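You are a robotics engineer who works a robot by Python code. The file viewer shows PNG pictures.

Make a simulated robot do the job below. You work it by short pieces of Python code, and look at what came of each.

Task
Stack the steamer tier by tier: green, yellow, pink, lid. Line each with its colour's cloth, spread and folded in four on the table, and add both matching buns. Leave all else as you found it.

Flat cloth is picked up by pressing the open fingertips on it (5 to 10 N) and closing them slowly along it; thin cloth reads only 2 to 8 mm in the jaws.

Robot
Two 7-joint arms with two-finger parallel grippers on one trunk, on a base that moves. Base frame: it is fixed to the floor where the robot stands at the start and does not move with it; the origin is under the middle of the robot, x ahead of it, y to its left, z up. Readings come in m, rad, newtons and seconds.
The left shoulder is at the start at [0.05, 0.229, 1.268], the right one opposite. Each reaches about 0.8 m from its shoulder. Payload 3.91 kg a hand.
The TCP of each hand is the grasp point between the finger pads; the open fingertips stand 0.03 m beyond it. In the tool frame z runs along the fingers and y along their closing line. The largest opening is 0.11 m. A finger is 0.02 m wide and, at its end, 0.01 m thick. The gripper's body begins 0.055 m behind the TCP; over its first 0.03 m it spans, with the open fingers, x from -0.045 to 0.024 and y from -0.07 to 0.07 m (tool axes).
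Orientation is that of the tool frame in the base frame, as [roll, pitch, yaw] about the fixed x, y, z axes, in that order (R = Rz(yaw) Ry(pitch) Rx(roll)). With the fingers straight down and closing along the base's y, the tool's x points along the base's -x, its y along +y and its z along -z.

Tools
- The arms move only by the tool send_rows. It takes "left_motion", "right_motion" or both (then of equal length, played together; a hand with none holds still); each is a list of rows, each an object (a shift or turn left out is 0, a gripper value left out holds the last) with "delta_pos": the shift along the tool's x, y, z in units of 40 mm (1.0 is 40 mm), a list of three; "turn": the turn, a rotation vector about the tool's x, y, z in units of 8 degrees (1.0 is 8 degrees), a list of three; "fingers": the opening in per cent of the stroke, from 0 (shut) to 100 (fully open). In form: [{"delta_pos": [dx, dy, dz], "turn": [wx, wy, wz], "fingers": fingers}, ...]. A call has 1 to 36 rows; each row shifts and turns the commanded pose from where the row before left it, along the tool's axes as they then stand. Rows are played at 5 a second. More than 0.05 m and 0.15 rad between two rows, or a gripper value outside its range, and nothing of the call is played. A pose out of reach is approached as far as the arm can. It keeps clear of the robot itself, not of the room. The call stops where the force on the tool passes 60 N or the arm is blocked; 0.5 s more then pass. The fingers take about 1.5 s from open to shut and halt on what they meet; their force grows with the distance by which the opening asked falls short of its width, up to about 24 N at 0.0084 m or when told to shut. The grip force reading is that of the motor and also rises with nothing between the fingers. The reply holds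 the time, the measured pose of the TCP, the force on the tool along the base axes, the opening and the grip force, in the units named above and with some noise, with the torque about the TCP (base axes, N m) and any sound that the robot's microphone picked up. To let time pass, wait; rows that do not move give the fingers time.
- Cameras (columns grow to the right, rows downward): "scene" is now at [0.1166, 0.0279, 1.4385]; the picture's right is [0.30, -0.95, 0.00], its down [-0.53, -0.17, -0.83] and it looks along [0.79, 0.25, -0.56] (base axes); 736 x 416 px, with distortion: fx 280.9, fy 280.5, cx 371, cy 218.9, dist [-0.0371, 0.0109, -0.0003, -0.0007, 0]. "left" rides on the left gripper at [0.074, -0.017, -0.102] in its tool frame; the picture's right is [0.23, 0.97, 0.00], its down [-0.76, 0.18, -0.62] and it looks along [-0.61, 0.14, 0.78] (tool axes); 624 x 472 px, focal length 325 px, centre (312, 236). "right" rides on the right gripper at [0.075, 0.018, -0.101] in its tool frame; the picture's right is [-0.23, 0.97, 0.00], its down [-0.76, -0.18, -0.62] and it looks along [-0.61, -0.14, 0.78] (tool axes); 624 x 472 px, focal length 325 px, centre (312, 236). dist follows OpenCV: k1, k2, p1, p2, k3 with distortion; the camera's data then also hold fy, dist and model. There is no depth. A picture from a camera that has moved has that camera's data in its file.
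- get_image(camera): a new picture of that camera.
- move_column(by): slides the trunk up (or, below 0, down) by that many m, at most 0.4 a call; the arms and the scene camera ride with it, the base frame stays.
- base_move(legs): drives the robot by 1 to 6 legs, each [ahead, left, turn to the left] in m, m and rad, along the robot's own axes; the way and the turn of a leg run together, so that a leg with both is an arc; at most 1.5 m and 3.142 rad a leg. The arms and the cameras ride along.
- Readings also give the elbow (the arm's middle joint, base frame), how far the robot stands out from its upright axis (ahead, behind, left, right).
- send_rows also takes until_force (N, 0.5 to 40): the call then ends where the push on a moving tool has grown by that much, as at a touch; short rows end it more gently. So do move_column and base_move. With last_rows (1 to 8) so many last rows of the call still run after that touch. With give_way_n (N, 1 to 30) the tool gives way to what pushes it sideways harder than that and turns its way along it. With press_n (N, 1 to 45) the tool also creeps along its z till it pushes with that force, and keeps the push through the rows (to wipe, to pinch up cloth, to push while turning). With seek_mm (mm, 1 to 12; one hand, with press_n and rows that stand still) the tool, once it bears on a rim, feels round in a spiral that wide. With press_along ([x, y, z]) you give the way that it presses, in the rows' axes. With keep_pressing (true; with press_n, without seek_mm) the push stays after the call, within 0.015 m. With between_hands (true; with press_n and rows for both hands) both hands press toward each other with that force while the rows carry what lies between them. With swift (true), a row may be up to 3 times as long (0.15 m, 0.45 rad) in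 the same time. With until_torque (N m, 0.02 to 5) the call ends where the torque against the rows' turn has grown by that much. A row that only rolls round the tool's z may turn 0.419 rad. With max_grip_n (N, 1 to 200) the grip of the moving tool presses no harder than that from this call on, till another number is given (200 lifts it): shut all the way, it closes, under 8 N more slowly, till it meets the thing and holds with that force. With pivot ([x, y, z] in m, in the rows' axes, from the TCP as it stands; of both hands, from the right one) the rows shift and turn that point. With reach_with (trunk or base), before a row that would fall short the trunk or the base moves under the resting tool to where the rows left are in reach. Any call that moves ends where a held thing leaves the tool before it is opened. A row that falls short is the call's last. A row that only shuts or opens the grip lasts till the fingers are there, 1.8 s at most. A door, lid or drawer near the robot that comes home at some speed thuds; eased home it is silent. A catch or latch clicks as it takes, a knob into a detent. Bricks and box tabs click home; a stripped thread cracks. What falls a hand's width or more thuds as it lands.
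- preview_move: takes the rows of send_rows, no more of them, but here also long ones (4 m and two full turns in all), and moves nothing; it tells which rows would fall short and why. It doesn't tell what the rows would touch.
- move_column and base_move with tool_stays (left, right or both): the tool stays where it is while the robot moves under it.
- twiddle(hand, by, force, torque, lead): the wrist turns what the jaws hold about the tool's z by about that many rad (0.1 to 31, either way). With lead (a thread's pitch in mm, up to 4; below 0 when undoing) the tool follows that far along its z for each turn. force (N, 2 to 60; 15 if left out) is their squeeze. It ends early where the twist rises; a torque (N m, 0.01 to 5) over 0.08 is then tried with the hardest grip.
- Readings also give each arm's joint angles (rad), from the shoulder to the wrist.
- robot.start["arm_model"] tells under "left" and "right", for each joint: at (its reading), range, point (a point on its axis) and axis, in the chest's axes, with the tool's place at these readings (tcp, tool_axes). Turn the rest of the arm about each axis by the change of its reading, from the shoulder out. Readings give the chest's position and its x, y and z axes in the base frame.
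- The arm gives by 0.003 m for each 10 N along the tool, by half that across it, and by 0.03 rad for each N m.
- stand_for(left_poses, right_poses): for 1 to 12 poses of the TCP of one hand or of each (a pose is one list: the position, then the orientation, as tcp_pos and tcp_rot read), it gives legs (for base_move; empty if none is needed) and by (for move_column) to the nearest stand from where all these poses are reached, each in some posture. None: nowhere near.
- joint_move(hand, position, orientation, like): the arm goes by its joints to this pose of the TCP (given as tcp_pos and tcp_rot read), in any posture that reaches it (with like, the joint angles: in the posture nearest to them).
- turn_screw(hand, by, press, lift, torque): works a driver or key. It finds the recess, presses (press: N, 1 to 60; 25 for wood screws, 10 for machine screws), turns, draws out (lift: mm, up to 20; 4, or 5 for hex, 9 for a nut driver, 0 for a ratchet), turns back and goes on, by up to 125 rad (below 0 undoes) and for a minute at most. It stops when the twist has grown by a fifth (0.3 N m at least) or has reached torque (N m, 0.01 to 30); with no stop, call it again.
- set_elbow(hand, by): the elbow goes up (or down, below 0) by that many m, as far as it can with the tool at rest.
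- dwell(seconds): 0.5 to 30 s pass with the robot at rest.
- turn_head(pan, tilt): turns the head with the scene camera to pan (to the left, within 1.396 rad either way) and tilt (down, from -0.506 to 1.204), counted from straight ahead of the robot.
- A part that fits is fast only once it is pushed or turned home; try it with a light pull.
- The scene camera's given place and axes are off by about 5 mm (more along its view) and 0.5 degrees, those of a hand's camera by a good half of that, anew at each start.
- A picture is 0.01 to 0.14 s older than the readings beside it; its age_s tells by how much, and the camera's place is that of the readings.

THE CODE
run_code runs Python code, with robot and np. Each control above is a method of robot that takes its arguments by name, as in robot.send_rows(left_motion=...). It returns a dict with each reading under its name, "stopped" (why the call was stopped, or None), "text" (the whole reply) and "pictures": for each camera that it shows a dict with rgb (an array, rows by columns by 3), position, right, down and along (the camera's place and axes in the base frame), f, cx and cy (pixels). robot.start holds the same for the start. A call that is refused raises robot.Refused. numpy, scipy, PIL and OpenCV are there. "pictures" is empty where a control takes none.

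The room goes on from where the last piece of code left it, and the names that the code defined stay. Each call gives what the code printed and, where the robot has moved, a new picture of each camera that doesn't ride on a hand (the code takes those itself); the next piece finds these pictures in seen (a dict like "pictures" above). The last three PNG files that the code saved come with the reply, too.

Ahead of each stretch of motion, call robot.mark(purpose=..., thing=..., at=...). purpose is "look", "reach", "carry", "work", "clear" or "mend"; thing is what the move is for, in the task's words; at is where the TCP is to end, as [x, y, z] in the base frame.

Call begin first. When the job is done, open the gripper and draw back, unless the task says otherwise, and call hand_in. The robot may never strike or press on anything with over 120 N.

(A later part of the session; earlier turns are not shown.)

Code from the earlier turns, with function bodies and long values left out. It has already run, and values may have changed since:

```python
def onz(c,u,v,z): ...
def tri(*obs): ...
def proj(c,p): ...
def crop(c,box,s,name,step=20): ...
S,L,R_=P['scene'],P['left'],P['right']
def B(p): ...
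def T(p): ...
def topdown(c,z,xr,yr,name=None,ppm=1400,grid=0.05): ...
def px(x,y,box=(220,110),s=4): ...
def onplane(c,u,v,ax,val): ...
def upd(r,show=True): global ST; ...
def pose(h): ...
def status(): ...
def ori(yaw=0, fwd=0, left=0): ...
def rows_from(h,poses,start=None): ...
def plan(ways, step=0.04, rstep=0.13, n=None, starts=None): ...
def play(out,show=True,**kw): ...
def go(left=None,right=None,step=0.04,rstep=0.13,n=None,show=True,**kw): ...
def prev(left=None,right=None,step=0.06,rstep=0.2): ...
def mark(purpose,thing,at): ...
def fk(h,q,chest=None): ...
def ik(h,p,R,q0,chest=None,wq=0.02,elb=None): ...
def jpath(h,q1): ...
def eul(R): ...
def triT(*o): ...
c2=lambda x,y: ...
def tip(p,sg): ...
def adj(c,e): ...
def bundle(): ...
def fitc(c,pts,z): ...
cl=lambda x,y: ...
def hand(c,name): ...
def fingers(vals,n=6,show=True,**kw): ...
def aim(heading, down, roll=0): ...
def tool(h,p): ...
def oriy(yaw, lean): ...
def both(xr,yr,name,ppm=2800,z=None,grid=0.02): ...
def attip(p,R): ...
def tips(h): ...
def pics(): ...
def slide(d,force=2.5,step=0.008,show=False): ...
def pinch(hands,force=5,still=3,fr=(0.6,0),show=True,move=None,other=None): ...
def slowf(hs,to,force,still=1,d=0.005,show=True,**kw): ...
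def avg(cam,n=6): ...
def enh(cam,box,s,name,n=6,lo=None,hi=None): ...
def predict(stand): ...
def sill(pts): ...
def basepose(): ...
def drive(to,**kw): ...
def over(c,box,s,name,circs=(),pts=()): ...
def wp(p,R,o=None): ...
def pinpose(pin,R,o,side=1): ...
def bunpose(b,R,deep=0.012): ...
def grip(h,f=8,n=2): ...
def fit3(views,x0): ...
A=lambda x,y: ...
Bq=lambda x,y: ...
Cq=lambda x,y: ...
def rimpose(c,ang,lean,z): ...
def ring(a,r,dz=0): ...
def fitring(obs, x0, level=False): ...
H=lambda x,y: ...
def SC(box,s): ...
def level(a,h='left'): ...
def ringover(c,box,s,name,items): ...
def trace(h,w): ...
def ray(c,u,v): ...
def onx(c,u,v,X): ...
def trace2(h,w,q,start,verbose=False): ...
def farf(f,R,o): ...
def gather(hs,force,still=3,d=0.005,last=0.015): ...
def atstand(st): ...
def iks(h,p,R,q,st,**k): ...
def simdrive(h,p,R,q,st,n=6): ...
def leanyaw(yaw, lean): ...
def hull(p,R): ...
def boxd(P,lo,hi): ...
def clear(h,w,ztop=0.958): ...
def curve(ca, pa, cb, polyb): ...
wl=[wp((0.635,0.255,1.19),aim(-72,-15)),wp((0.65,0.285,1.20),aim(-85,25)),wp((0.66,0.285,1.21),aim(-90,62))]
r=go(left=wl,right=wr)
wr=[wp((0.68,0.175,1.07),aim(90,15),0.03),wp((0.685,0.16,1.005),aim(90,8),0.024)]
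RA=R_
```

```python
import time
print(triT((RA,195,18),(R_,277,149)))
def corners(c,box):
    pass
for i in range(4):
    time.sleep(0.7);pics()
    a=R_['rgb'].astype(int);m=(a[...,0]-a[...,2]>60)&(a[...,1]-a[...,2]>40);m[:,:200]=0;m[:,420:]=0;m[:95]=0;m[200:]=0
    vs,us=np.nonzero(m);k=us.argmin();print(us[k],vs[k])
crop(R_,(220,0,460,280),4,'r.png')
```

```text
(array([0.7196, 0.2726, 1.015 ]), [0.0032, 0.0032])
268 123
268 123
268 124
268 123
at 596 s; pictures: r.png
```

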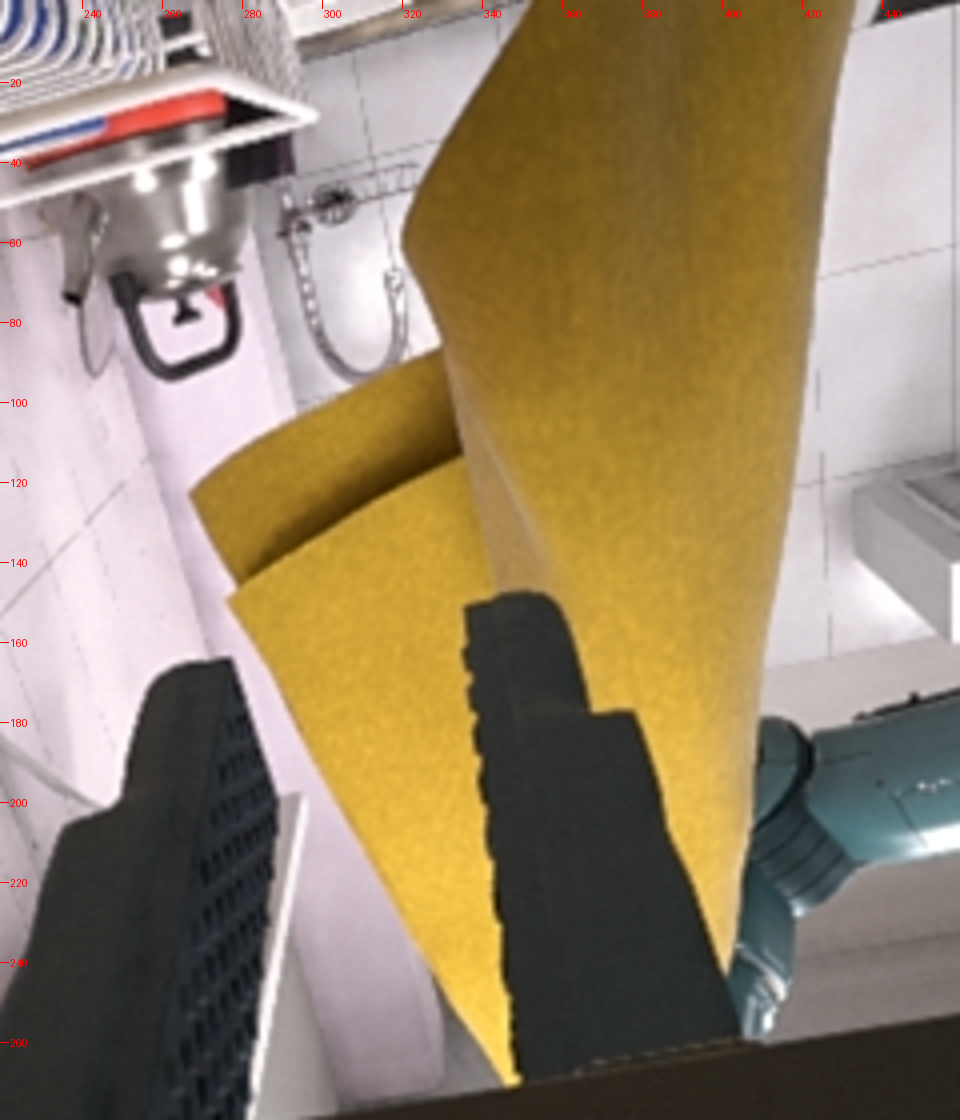

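```python
for yaw,dn,tpz in [(-160,62,(0.62,0.27,1.21)),(-160,80,(0.64,0.27,1.21)),(-170,85,(0.64,0.27,1.21)),(-150,70,(0.62,0.27,1.21)),(-160,70,(0.60,0.27,1.21))]:
    wl=[wp(tpz,aim(yaw,dn))];print(yaw,dn);trace('left',wl);prev(left=wl)
for hd in (100,110,120):
    wr=[wp((0.66,0.21,1.015),aim(hd,-18))];print(hd);trace('right',wr)
```

```text
-160 62
left sill 0.693 err 0.0 0.0 end q [ 1.84  0.34 -1.21  1.45  2.33 -1.99 -1.36] elbow [0.602 0.546 1.266] wrist [0.717 0.305 1.404]
every row is in reach
-160 80
left sill 0.682 err 0.0 0.0 end q [ 1.93  0.32 -1.24  1.52  2.12 -1.98 -1.38] elbow [0.595 0.54  1.293] wrist [0.676 0.283 1.427]
every row is in reach
-170 85
left sill 0.675 err 0.0 0.0 end q [ 1.96  0.31 -1.25  1.56  2.06 -1.99 -1.54] elbow [0.593 0.537 1.3  ] wrist [0.659 0.273 1.429]
every row is in reach
-150 70
left sill 0.7 err 0.0 0.0 end q [ 1.88  0.38 -1.21  1.55  2.24 -1.92 -1.18] elbow [0.595 0.558 1.277] wrist [0.685 0.308 1.417]
every row is in reach
-160 70
left sill 0.689 err 0.0 0.0 end q [ 1.87  0.35 -1.18  1.59  2.27 -1.96 -1.27] elbow [0.598 0.551 1.276] wrist [0.671 0.296 1.417]
every row is in reach
100
right sill 0.204 err 0.0 0.0 end q [ 0.28  0.36 -0.37  1.65  2.28 -1.31 -1.44] elbow [ 0.418 -0.101  0.905] wrist [0.696 0.004 0.947]
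110
right sill 0.203 err 0.0 0.0 end q [ 0.4   0.33 -0.43  1.5   2.33 -1.48 -1.42] elbow [ 0.452 -0.091  0.915] wrist [0.732 0.013 0.947]
120
right sill 0.201 err 0.0 0.0 end q [ 0.52  0.29 -0.48  1.34  2.37 -1.66 -1.41] elbow [ 0.484 -0.076  0.929] wrist [0.765 0.029 0.947]
at 596 s; pictures: scene
```

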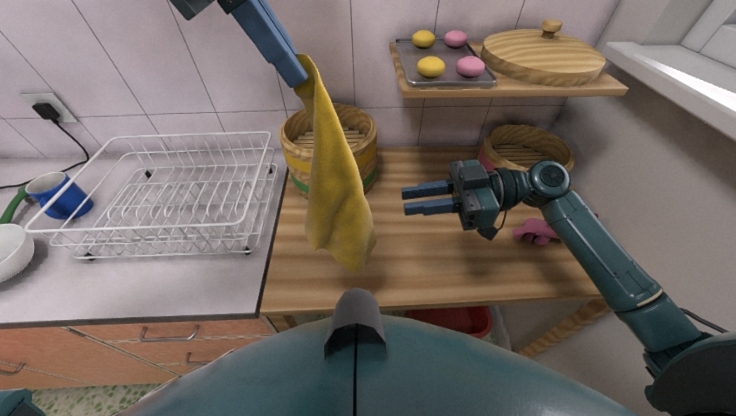

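```python
wl=[wp((0.63,0.27,1.21),aim(-155,68))]
wr=[wp((0.67,0.145,0.998),aim(112,-15),0.024)]
trace('right',wr)
mark('mend','yellow cloth',wr[-1][0])
go(left=wl,right=wr,rstep=0.1)
robot.dwell(seconds=1.0)
pics()
crop(R_,(180,0,460,280),3.6,'r.png');enh('scene',(280,60,440,300),4.2,'s.png',n=6,lo=30,hi=170)
```

```text
right sill 0.199 err 0.0 0.0 end q [ 0.44  0.43 -0.38  1.38  2.38 -1.66 -1.45] elbow [ 0.457 -0.121  0.931] wrist [ 0.75  -0.052  0.941]
["left joints allow a turn about the tool's z of: [1.745, -4.712]", "right joints allow a turn about the tool's z of: [4.712, -1.745]", 'stops so far: 1']
t 598.6 stopped None base [0.2677 0.231 ] 0.002 chest z 1.1795
  left [0.6401 0.2737 1.2383] z [-0.34 -0.16 -0.93] y [ 0.42 -0.91 -0.  ] open 0.0018 gf 23.8 F [-0.7 -0.4 -0.1] elb [0.591 0.553 1.289] q [ 1.93  0.36 -1.31  1.47  2.31 -1.92 -1.34]
  right [0.6807 0.1181 0.9902] z [-0.36  0.9   0.26] y [-0.93 -0.37  0.  ] open 0.0239 gf 0.1 F [-0.5 -0.2  0.2] elb [ 0.456 -0.122  0.929] q [ 0.43  0.44 -0.38  1.39  2.38 -1.65 -1.44]
at 600 s; pictures: scene, r.png, s.png
```

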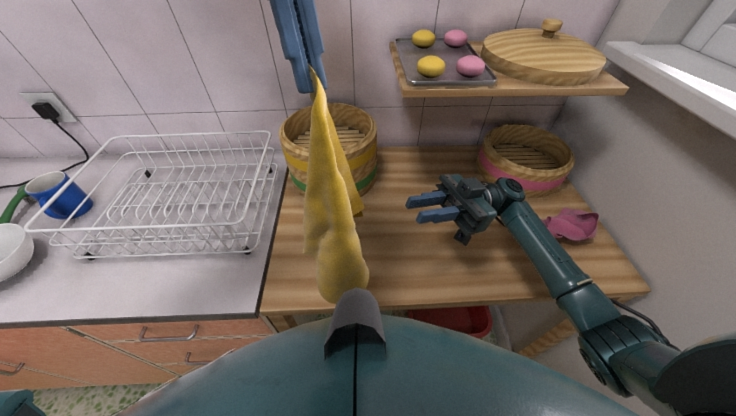

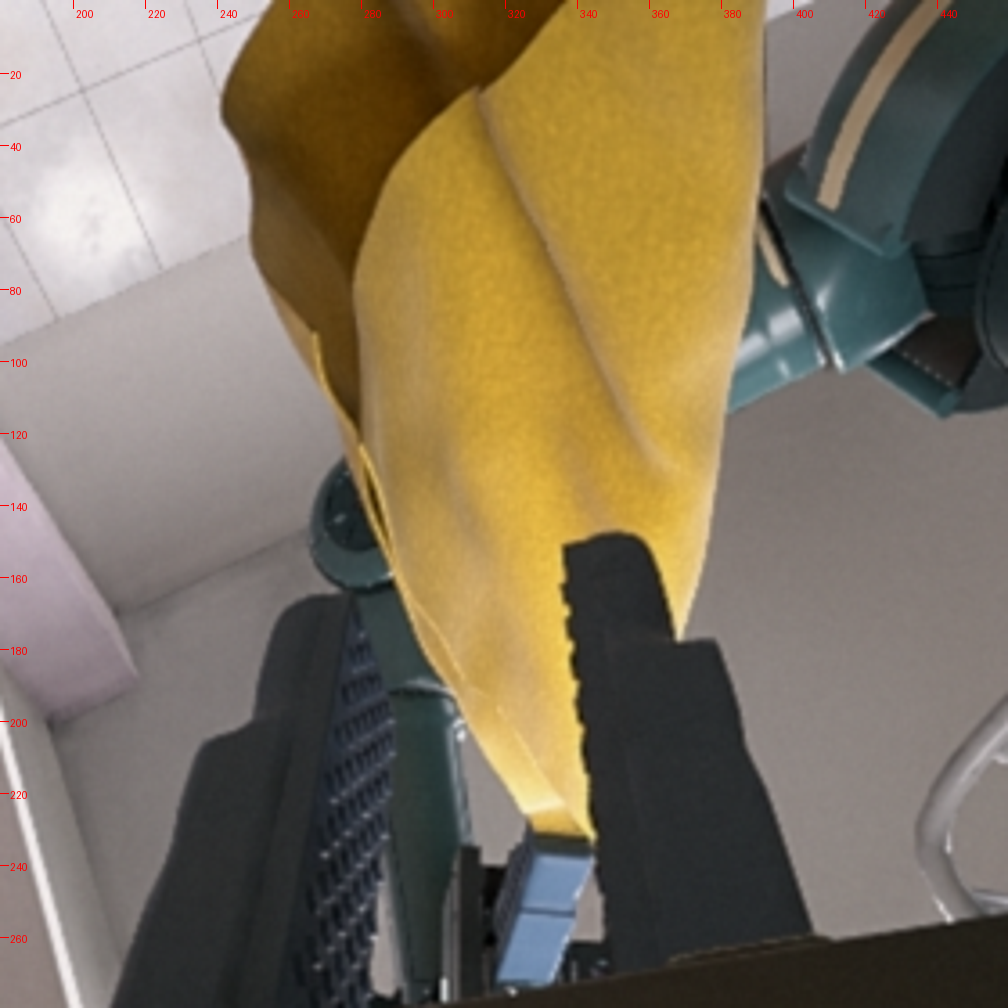

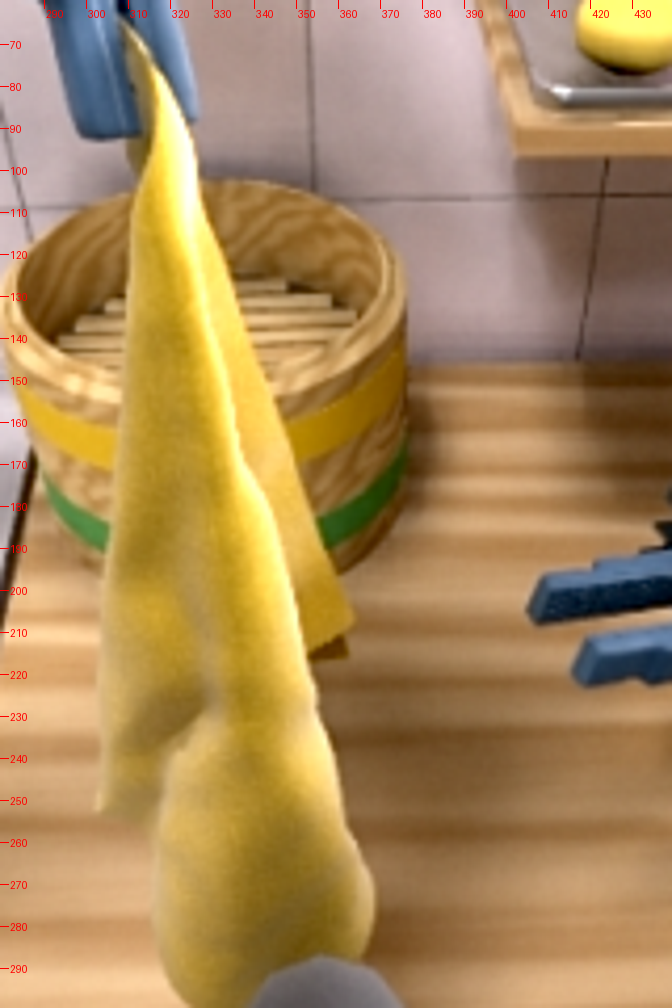

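```python
RB=R_;SB=S
cA=triT((S,364,207),(R_,280,123));cB=triT((S,362,215.5),(R_,267,92));print(cA,cB)
cA=cA[0];cB=cB[0]
def atdist(c,u,v,p0,dist,dirn):
    o,d=ray(c,u,v);o=T(o);d=T(d);t=(dist+(p0-o)@dirn)/(d@dirn);return o+t*d
inw=np.array([-0.45,0.89,0])
# lower edges: assume they fall about 20 deg going inward
for name,p0,pts in [('A',cA,[(278,100),(278,85),(282,62),(290,45),(313,25)]),('B',cB,[(258,80),(250,68),(249,45),(242,30)])]:
    for u,v in pts:
        o,d=ray(R_,u,v);o=T(o);d=T(d);ts=np.linspace(0.15,0.35,400);P=o+ts[:,None]*d
        hor=np.hypot(*(P-p0)[:,:2].T);err=np.abs((p0[2]-P[:,2])-0.38*hor)+((P-p0)@inw<0)*1
        k=err.argmin();print(name,(u,v),P[k].round(3),hor[k].round(3),err[k].round(4))
```

```text
(array([0.6591, 0.2236, 1.0151]), [0.0013, 0.0013]) (array([0.6599, 0.227 , 0.9944]), [0.0015, 0.0015])
A (278, 100) [0.651 0.24  1.008] 0.018 0.0001
A (278, 85) [0.646 0.25  1.004] 0.029 0.0001
A (282, 62) [0.635 0.263 0.998] 0.046 0.0
A (290, 45) [0.625 0.271 0.993] 0.059 0.0001
A (313, 25) [0.605 0.272 0.987] 0.073 0.0001
B (258, 80) [0.66  0.239 0.99 ] 0.012 0.0001
B (250, 68) [0.66  0.249 0.986] 0.022 0.0001
B (249, 45) [0.653 0.265 0.98 ] 0.039 0.0001
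B (242, 30) [0.652 0.278 0.975] 0.052 0.0001
at 600 s; pictures: none, as the robot has not moved
```

```python
Rr=aim(100,-15);o=0.022
def farf(p,R=Rr,o=o): return wp(np.array(p)+R[:,1]*(o/2+0.005),R,o)   # far fingertip centre given
print(Rr[:,1])
wr=[farf((0.656,0.205,0.968)),farf((0.648,0.25,0.982)),farf((0.648,0.256,0.997))]
trace('right',wr)
mark('mend','yellow cloth',wr[-1][0])
go(right=wr,step=0.018)
pics()
crop(R_,(180,0,460,280),3.6,'r.png');enh('scene',(310,160,430,270),8,'s.png',n=6,lo=30,hi=170)
```

```text
[-0.9848 -0.1736  0.    ]
right sill 0.256 err 0.0 0.0 end q [ 0.22  0.33 -0.45  1.73  2.17 -1.22 -1.44] elbow [ 0.404 -0.089  0.894] wrist [0.669 0.044 0.94 ]
["right joints allow a turn about the tool's z of: [4.887, -1.571]", 'stops so far: 1']
t 601.8 stopped None base [0.2677 0.231 ] 0.002 chest z 1.1802
  left [0.6403 0.274  1.2383] z [-0.34 -0.16 -0.93] y [ 0.42 -0.91 -0.  ] open 0.0018 gf 23.8 F [-0.5 -0.4  0. ] elb [0.591 0.553 1.29 ] q [ 1.93  0.36 -1.31  1.47  2.3  -1.92 -1.34]
  right [0.637  0.2248 0.9896] z [-0.17  0.95  0.26] y [-0.98 -0.18 -0.  ] open 0.0209 gf 0.0 F [ 0.2 -0.  -0.4] elb [ 0.405 -0.091  0.896] q [ 0.23  0.33 -0.45  1.73  2.18 -1.22 -1.44]
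at 602 s; pictures: scene, r.png, s.png
```

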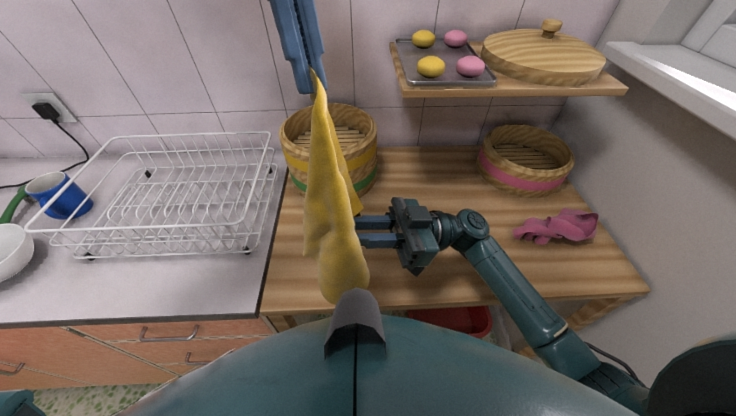

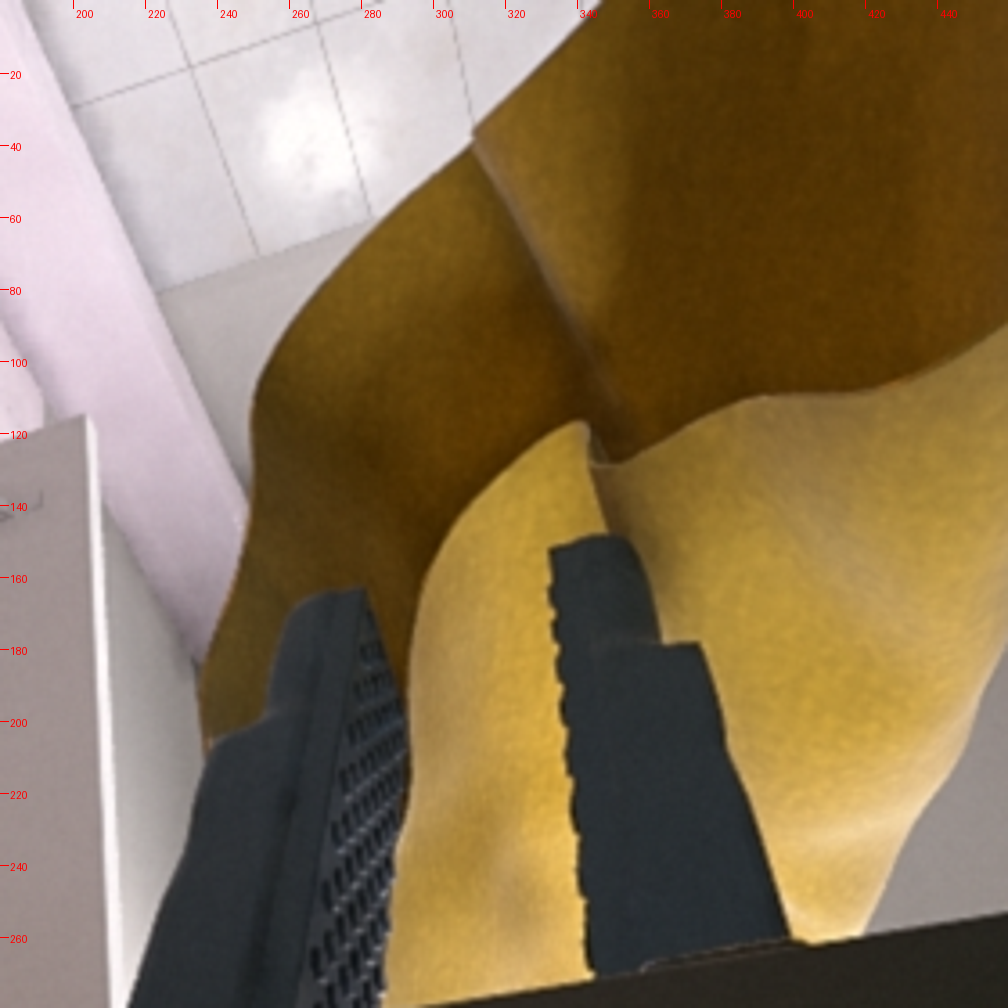

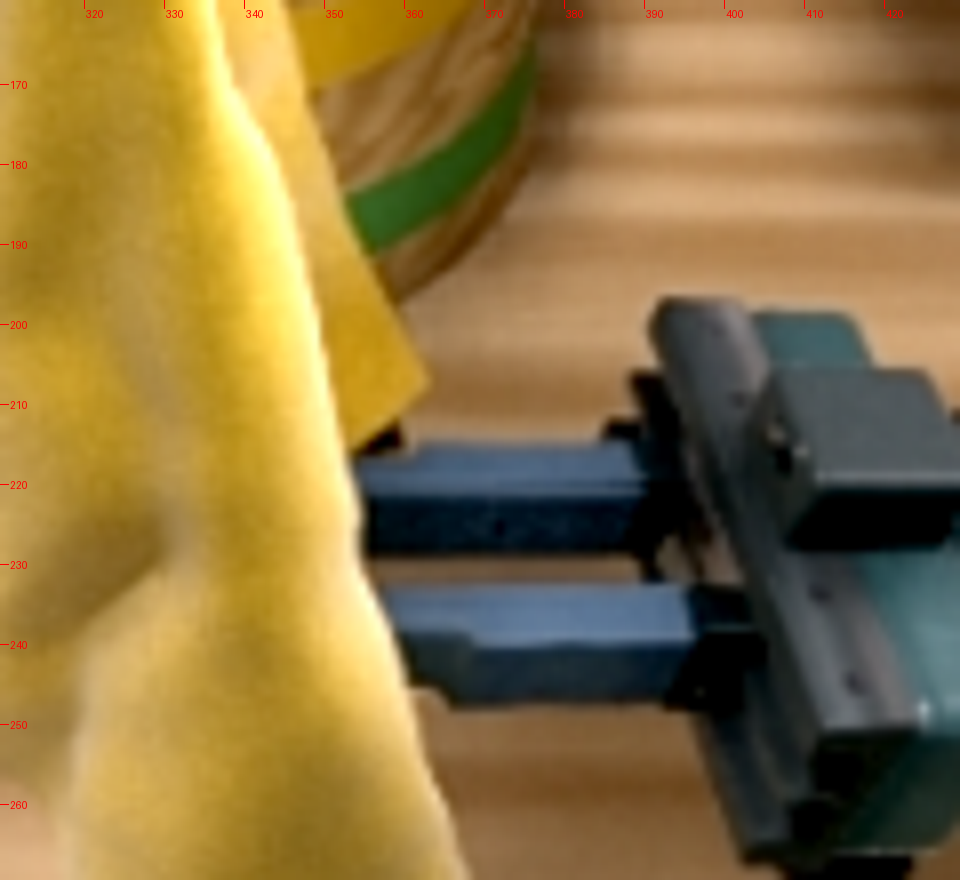

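```python
Rr=aim(104,-20)
wr=[farf((0.657,0.254,1.004),aim(101,-16)),farf((0.666,0.247,1.023),Rr)]
mark('mend','yellow cloth',wr[-1][0])
go(right=wr,step=0.01)
pics()
crop(R_,(180,0,460,280),3.6,'r.png');enh('scene',(310,160,430,270),8,'s.png',n=6,lo=30,hi=170)
```

```text
["right joints allow a turn about the tool's z of: [4.712, -1.745]", 'stops so far: 1']
t 603.8 stopped None base [0.2677 0.231 ] 0.002 chest z 1.1803
  left [0.6403 0.274  1.2383] z [-0.34 -0.16 -0.93] y [ 0.42 -0.91 -0.  ] open 0.0018 gf 24.1 F [-0.5 -0.4 -0.1] elb [0.591 0.553 1.29 ] q [ 1.93  0.36 -1.31  1.47  2.3  -1.92 -1.34]
  right [0.6578 0.2148 1.0126] z [-0.23  0.91  0.34] y [-0.97 -0.24 -0.  ] open 0.0209 gf 0.1 F [-0.4  0.1 -0.4] elb [ 0.43  -0.078  0.901] q [ 0.31  0.29 -0.42  1.62  2.27 -1.32 -1.43]
at 605 s; pictures: scene, r.png, s.png
```

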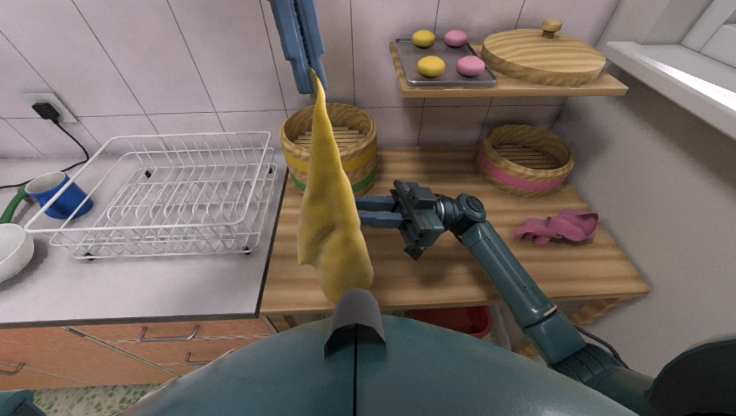

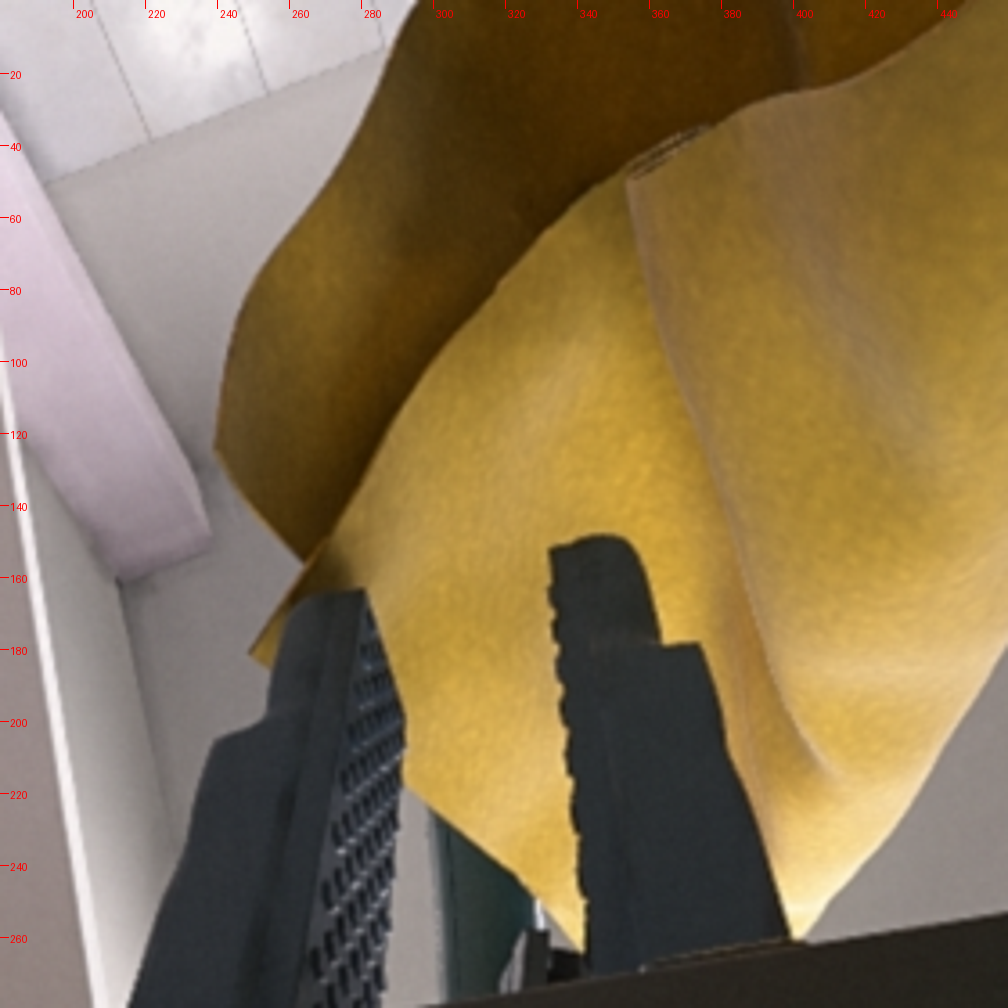

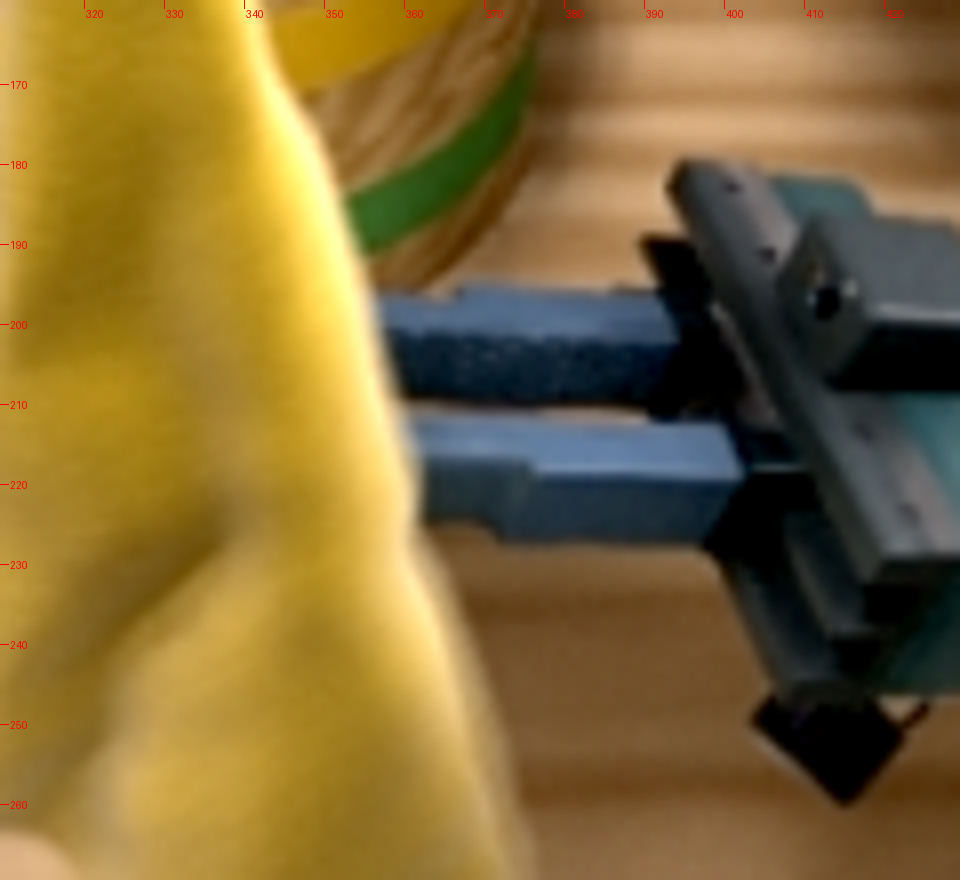

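```python
Rr=aim(105,-25)
wr=[farf((0.655,0.236,1.0),aim(104,-22),0.02),farf((0.648,0.245,0.968),Rr,0.02)]
mark('mend','yellow cloth',wr[-1][0])
go(right=wr,step=0.015)
robot.dwell(seconds=0.8)
pics()
crop(R_,(180,0,460,280),3.6,'r.png');enh('scene',(310,160,430,270),8,'s.png',n=6,lo=30,hi=170)
```

```text
["right joints allow a turn about the tool's z of: [4.887, -1.396]", 'stops so far: 1']
t 606.8 stopped None base [0.2677 0.231 ] 0.002 chest z 1.1804
  left [0.6402 0.2741 1.2383] z [-0.34 -0.16 -0.93] y [ 0.42 -0.91 -0.  ] open 0.0018 gf 24.4 F [-0.7 -0.4  0. ] elb [0.591 0.553 1.29 ] q [ 1.93  0.36 -1.31  1.47  2.3  -1.92 -1.34]
  right [0.6398 0.2157 0.9551] z [-0.23  0.88  0.42] y [-0.97 -0.26 -0.  ] open 0.0209 gf 0.0 F [-0.1 -0.1  0.3] elb [ 0.405 -0.063  0.889] q [ 0.23  0.24 -0.44  1.48  2.32 -1.44 -1.62]
at 609 s; pictures: scene, r.png, s.png
```

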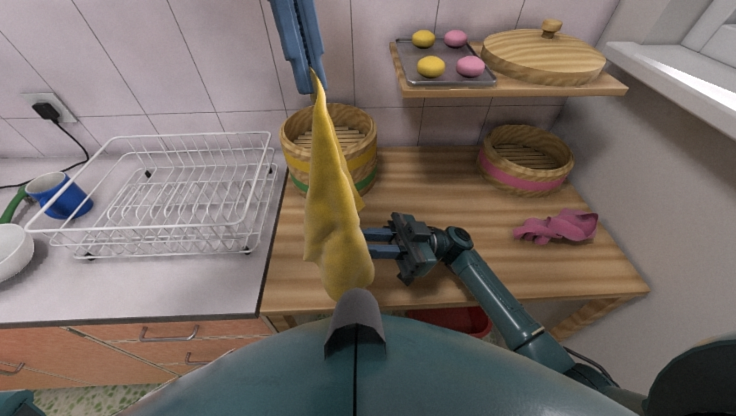

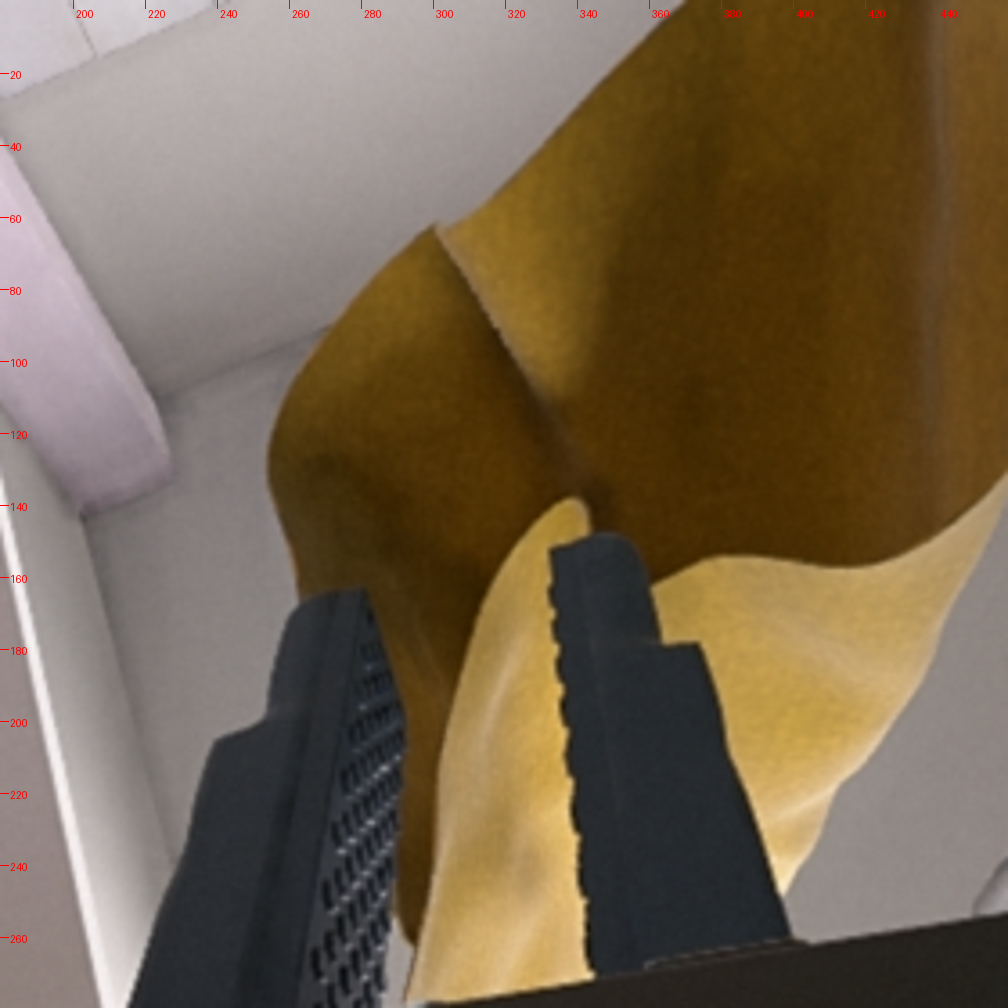

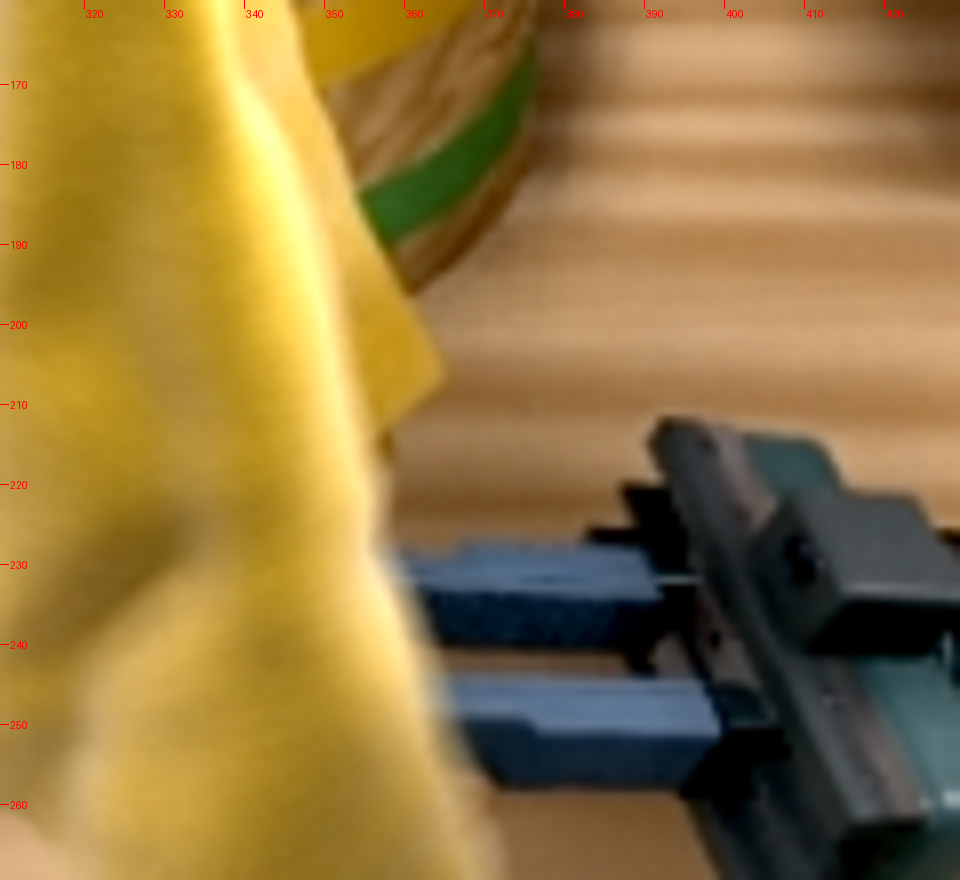

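```python
pics()
crop(R_,(180,0,460,300),3.4,'r.png');crop(S,(320,170,400,250),10,'s.png',10)
cA2=triT((S,365,206),(R_,293,277));print(cA2)
for name,p0,pts in [('A',cA,[(299,250),(302,215),(308,185),(318,158),(339,138)]),('B',cB,[(262,163),(254,130),(265,100),(300,62)])]:
    for u,v in pts:
        o_,d=ray(R_,u,v);o_=T(o_);d=T(d);ts=np.linspace(0.1,0.35,500);P=o_+ts[:,None]*d
        hor=np.hypot(*(P-p0)[:,:2].T);err=np.abs((p0[2]-P[:,2])-0.38*hor)+((P-p0)@inw<0)*1
        k=err.argmin();print(name,(u,v),P[k].round(3),hor[k].round(3),err[k].round(4))
print(proj(R_,B(cA)),proj(R_,B(cB)))
```

```text
(array([0.6603, 0.222 , 1.0184]), [0.0004, 0.0004])
A (299, 250) [0.651 0.233 1.01 ] 0.012 0.0001
A (302, 215) [0.641 0.249 1.003] 0.031 0.0
A (308, 185) [0.632 0.262 0.997] 0.047 0.0002
A (318, 158) [0.62  0.272 0.991] 0.062 0.0001
A (339, 138) [0.605 0.276 0.987] 0.075 0.0001
B (262, 163) [0.65  0.272 0.977] 0.046 0.0001
B (254, 130) [0.647 0.29  0.97 ] 0.064 0.0001
B (265, 100) [0.635 0.301 0.965] 0.078 0.0002
B (300, 62) [0.61  0.309 0.958] 0.096 0.0001
[[292.6158 272.5393]] [[278.9737 254.2964]]
at 609 s; pictures: r.png, s.png
```

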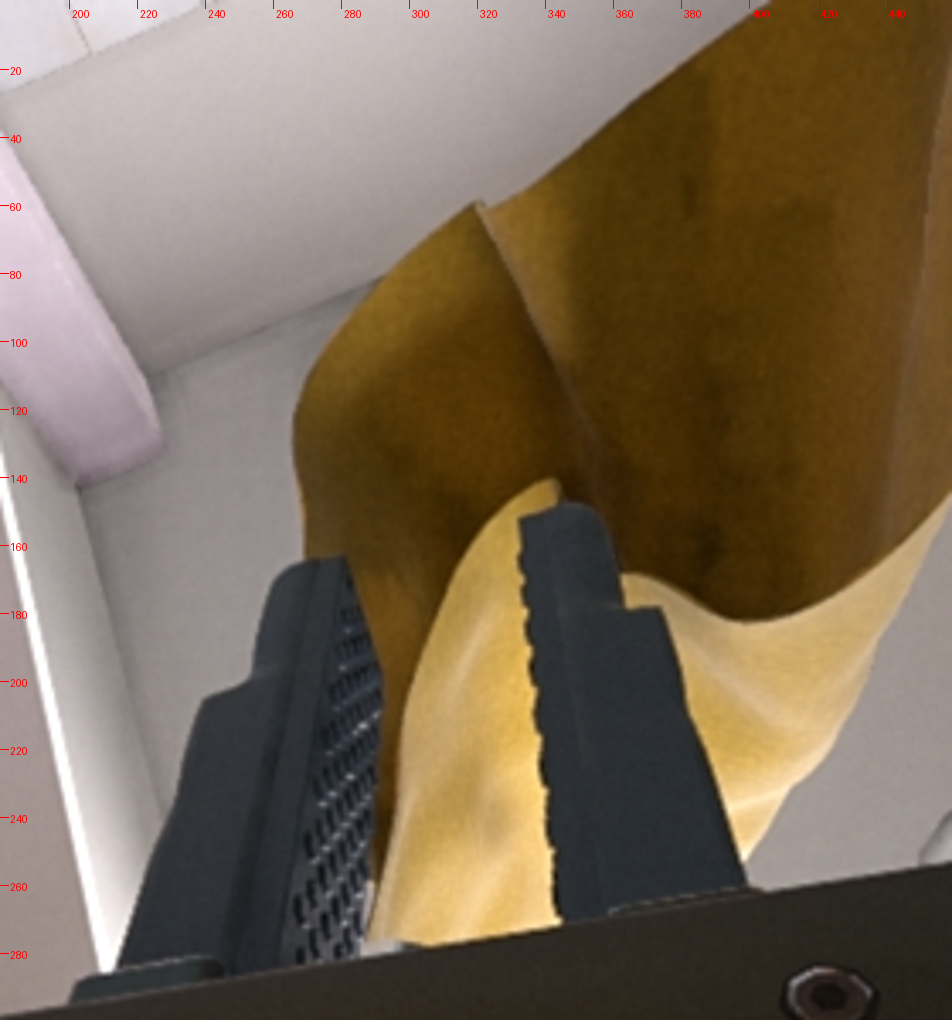

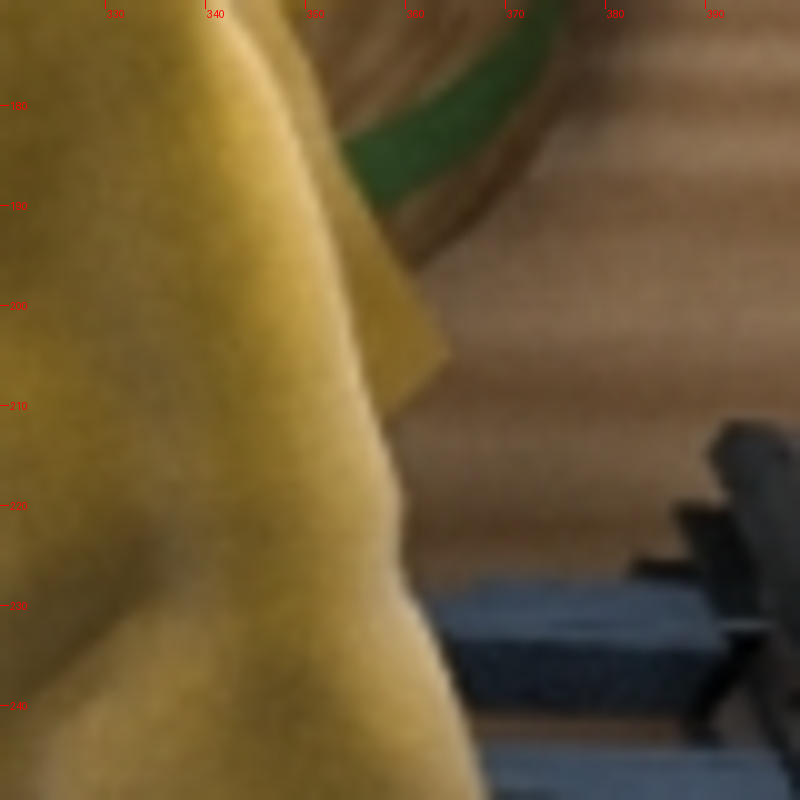

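```python
robot.dwell(seconds=2.0)
pics()
enh('right',(220,120,380,290),6,'r.png',n=6,lo=20,hi=170);enh('scene',(320,170,400,250),10,'s.png',n=6,lo=30,hi=170)
```

```text
at 612 s; pictures: scene, r.png, s.png
```

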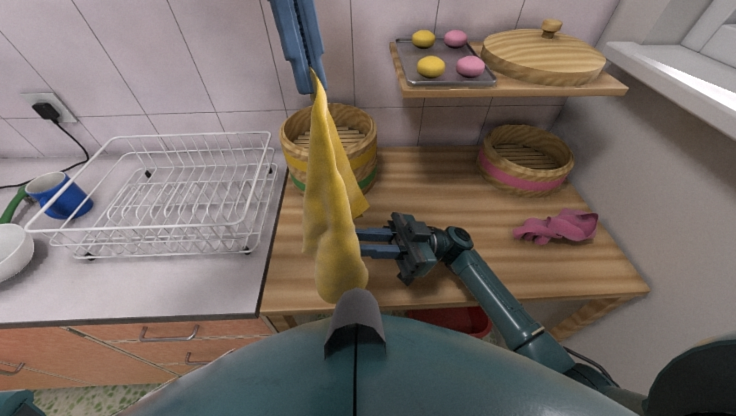

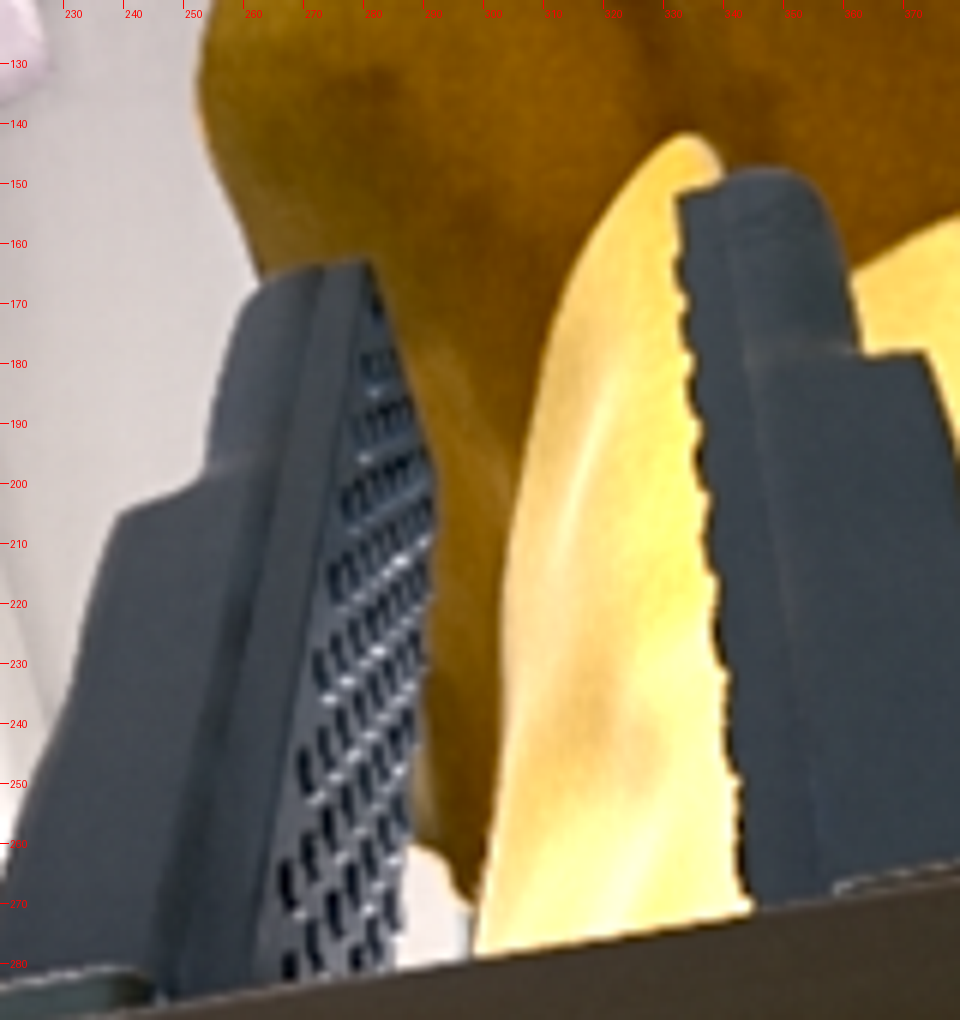

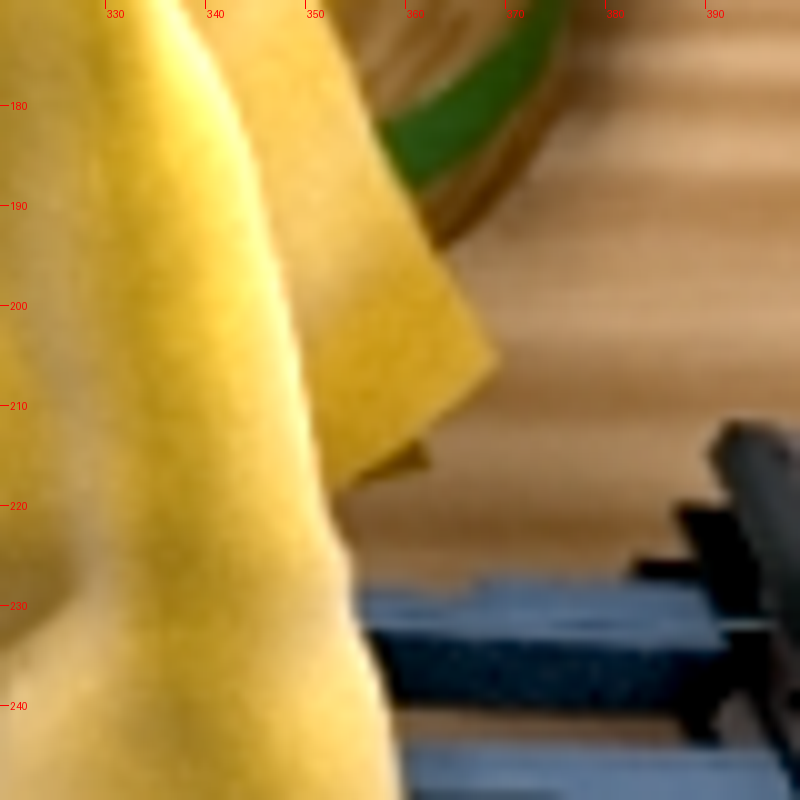

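```python
wr=[farf((0.644,0.263,0.985),aim(105,-25),0.02),farf((0.643,0.264,1.012),aim(108,-25),0.02),farf((0.648,0.251,1.026),aim(114,-25),0.02),farf((0.654,0.238,1.029),aim(118,-25),0.02)]
mark('mend','yellow cloth',wr[-1][0])
go(right=wr,step=0.011)
pics()
crop(R_,(180,0,460,300),3.4,'r.png');enh('scene',(320,170,400,250),10,'s.png',n=6,lo=30,hi=170)
```

```text
["right joints allow a turn about the tool's z of: [4.712, -1.745]", 'stops so far: 1']
t 614.2 stopped None base [0.2677 0.231 ] 0.002 chest z 1.18
  left [0.6402 0.274  1.2383] z [-0.34 -0.16 -0.93] y [ 0.42 -0.91 -0.  ] open 0.0018 gf 23.9 F [-0.7 -0.5 -0.1] elb [0.591 0.553 1.289] q [ 1.93  0.36 -1.31  1.47  2.3  -1.92 -1.34]
  right [0.654  0.2066 1.0168] z [-0.42  0.8   0.42] y [-0.88 -0.47  0.01] open 0.0209 gf 0.0 F [-0.2  0.3 -0.1] elb [ 0.459 -0.064  0.911] q [ 0.42  0.25 -0.48  1.44  2.41 -1.56 -1.41]
at 616 s; pictures: scene, r.png, s.png
```

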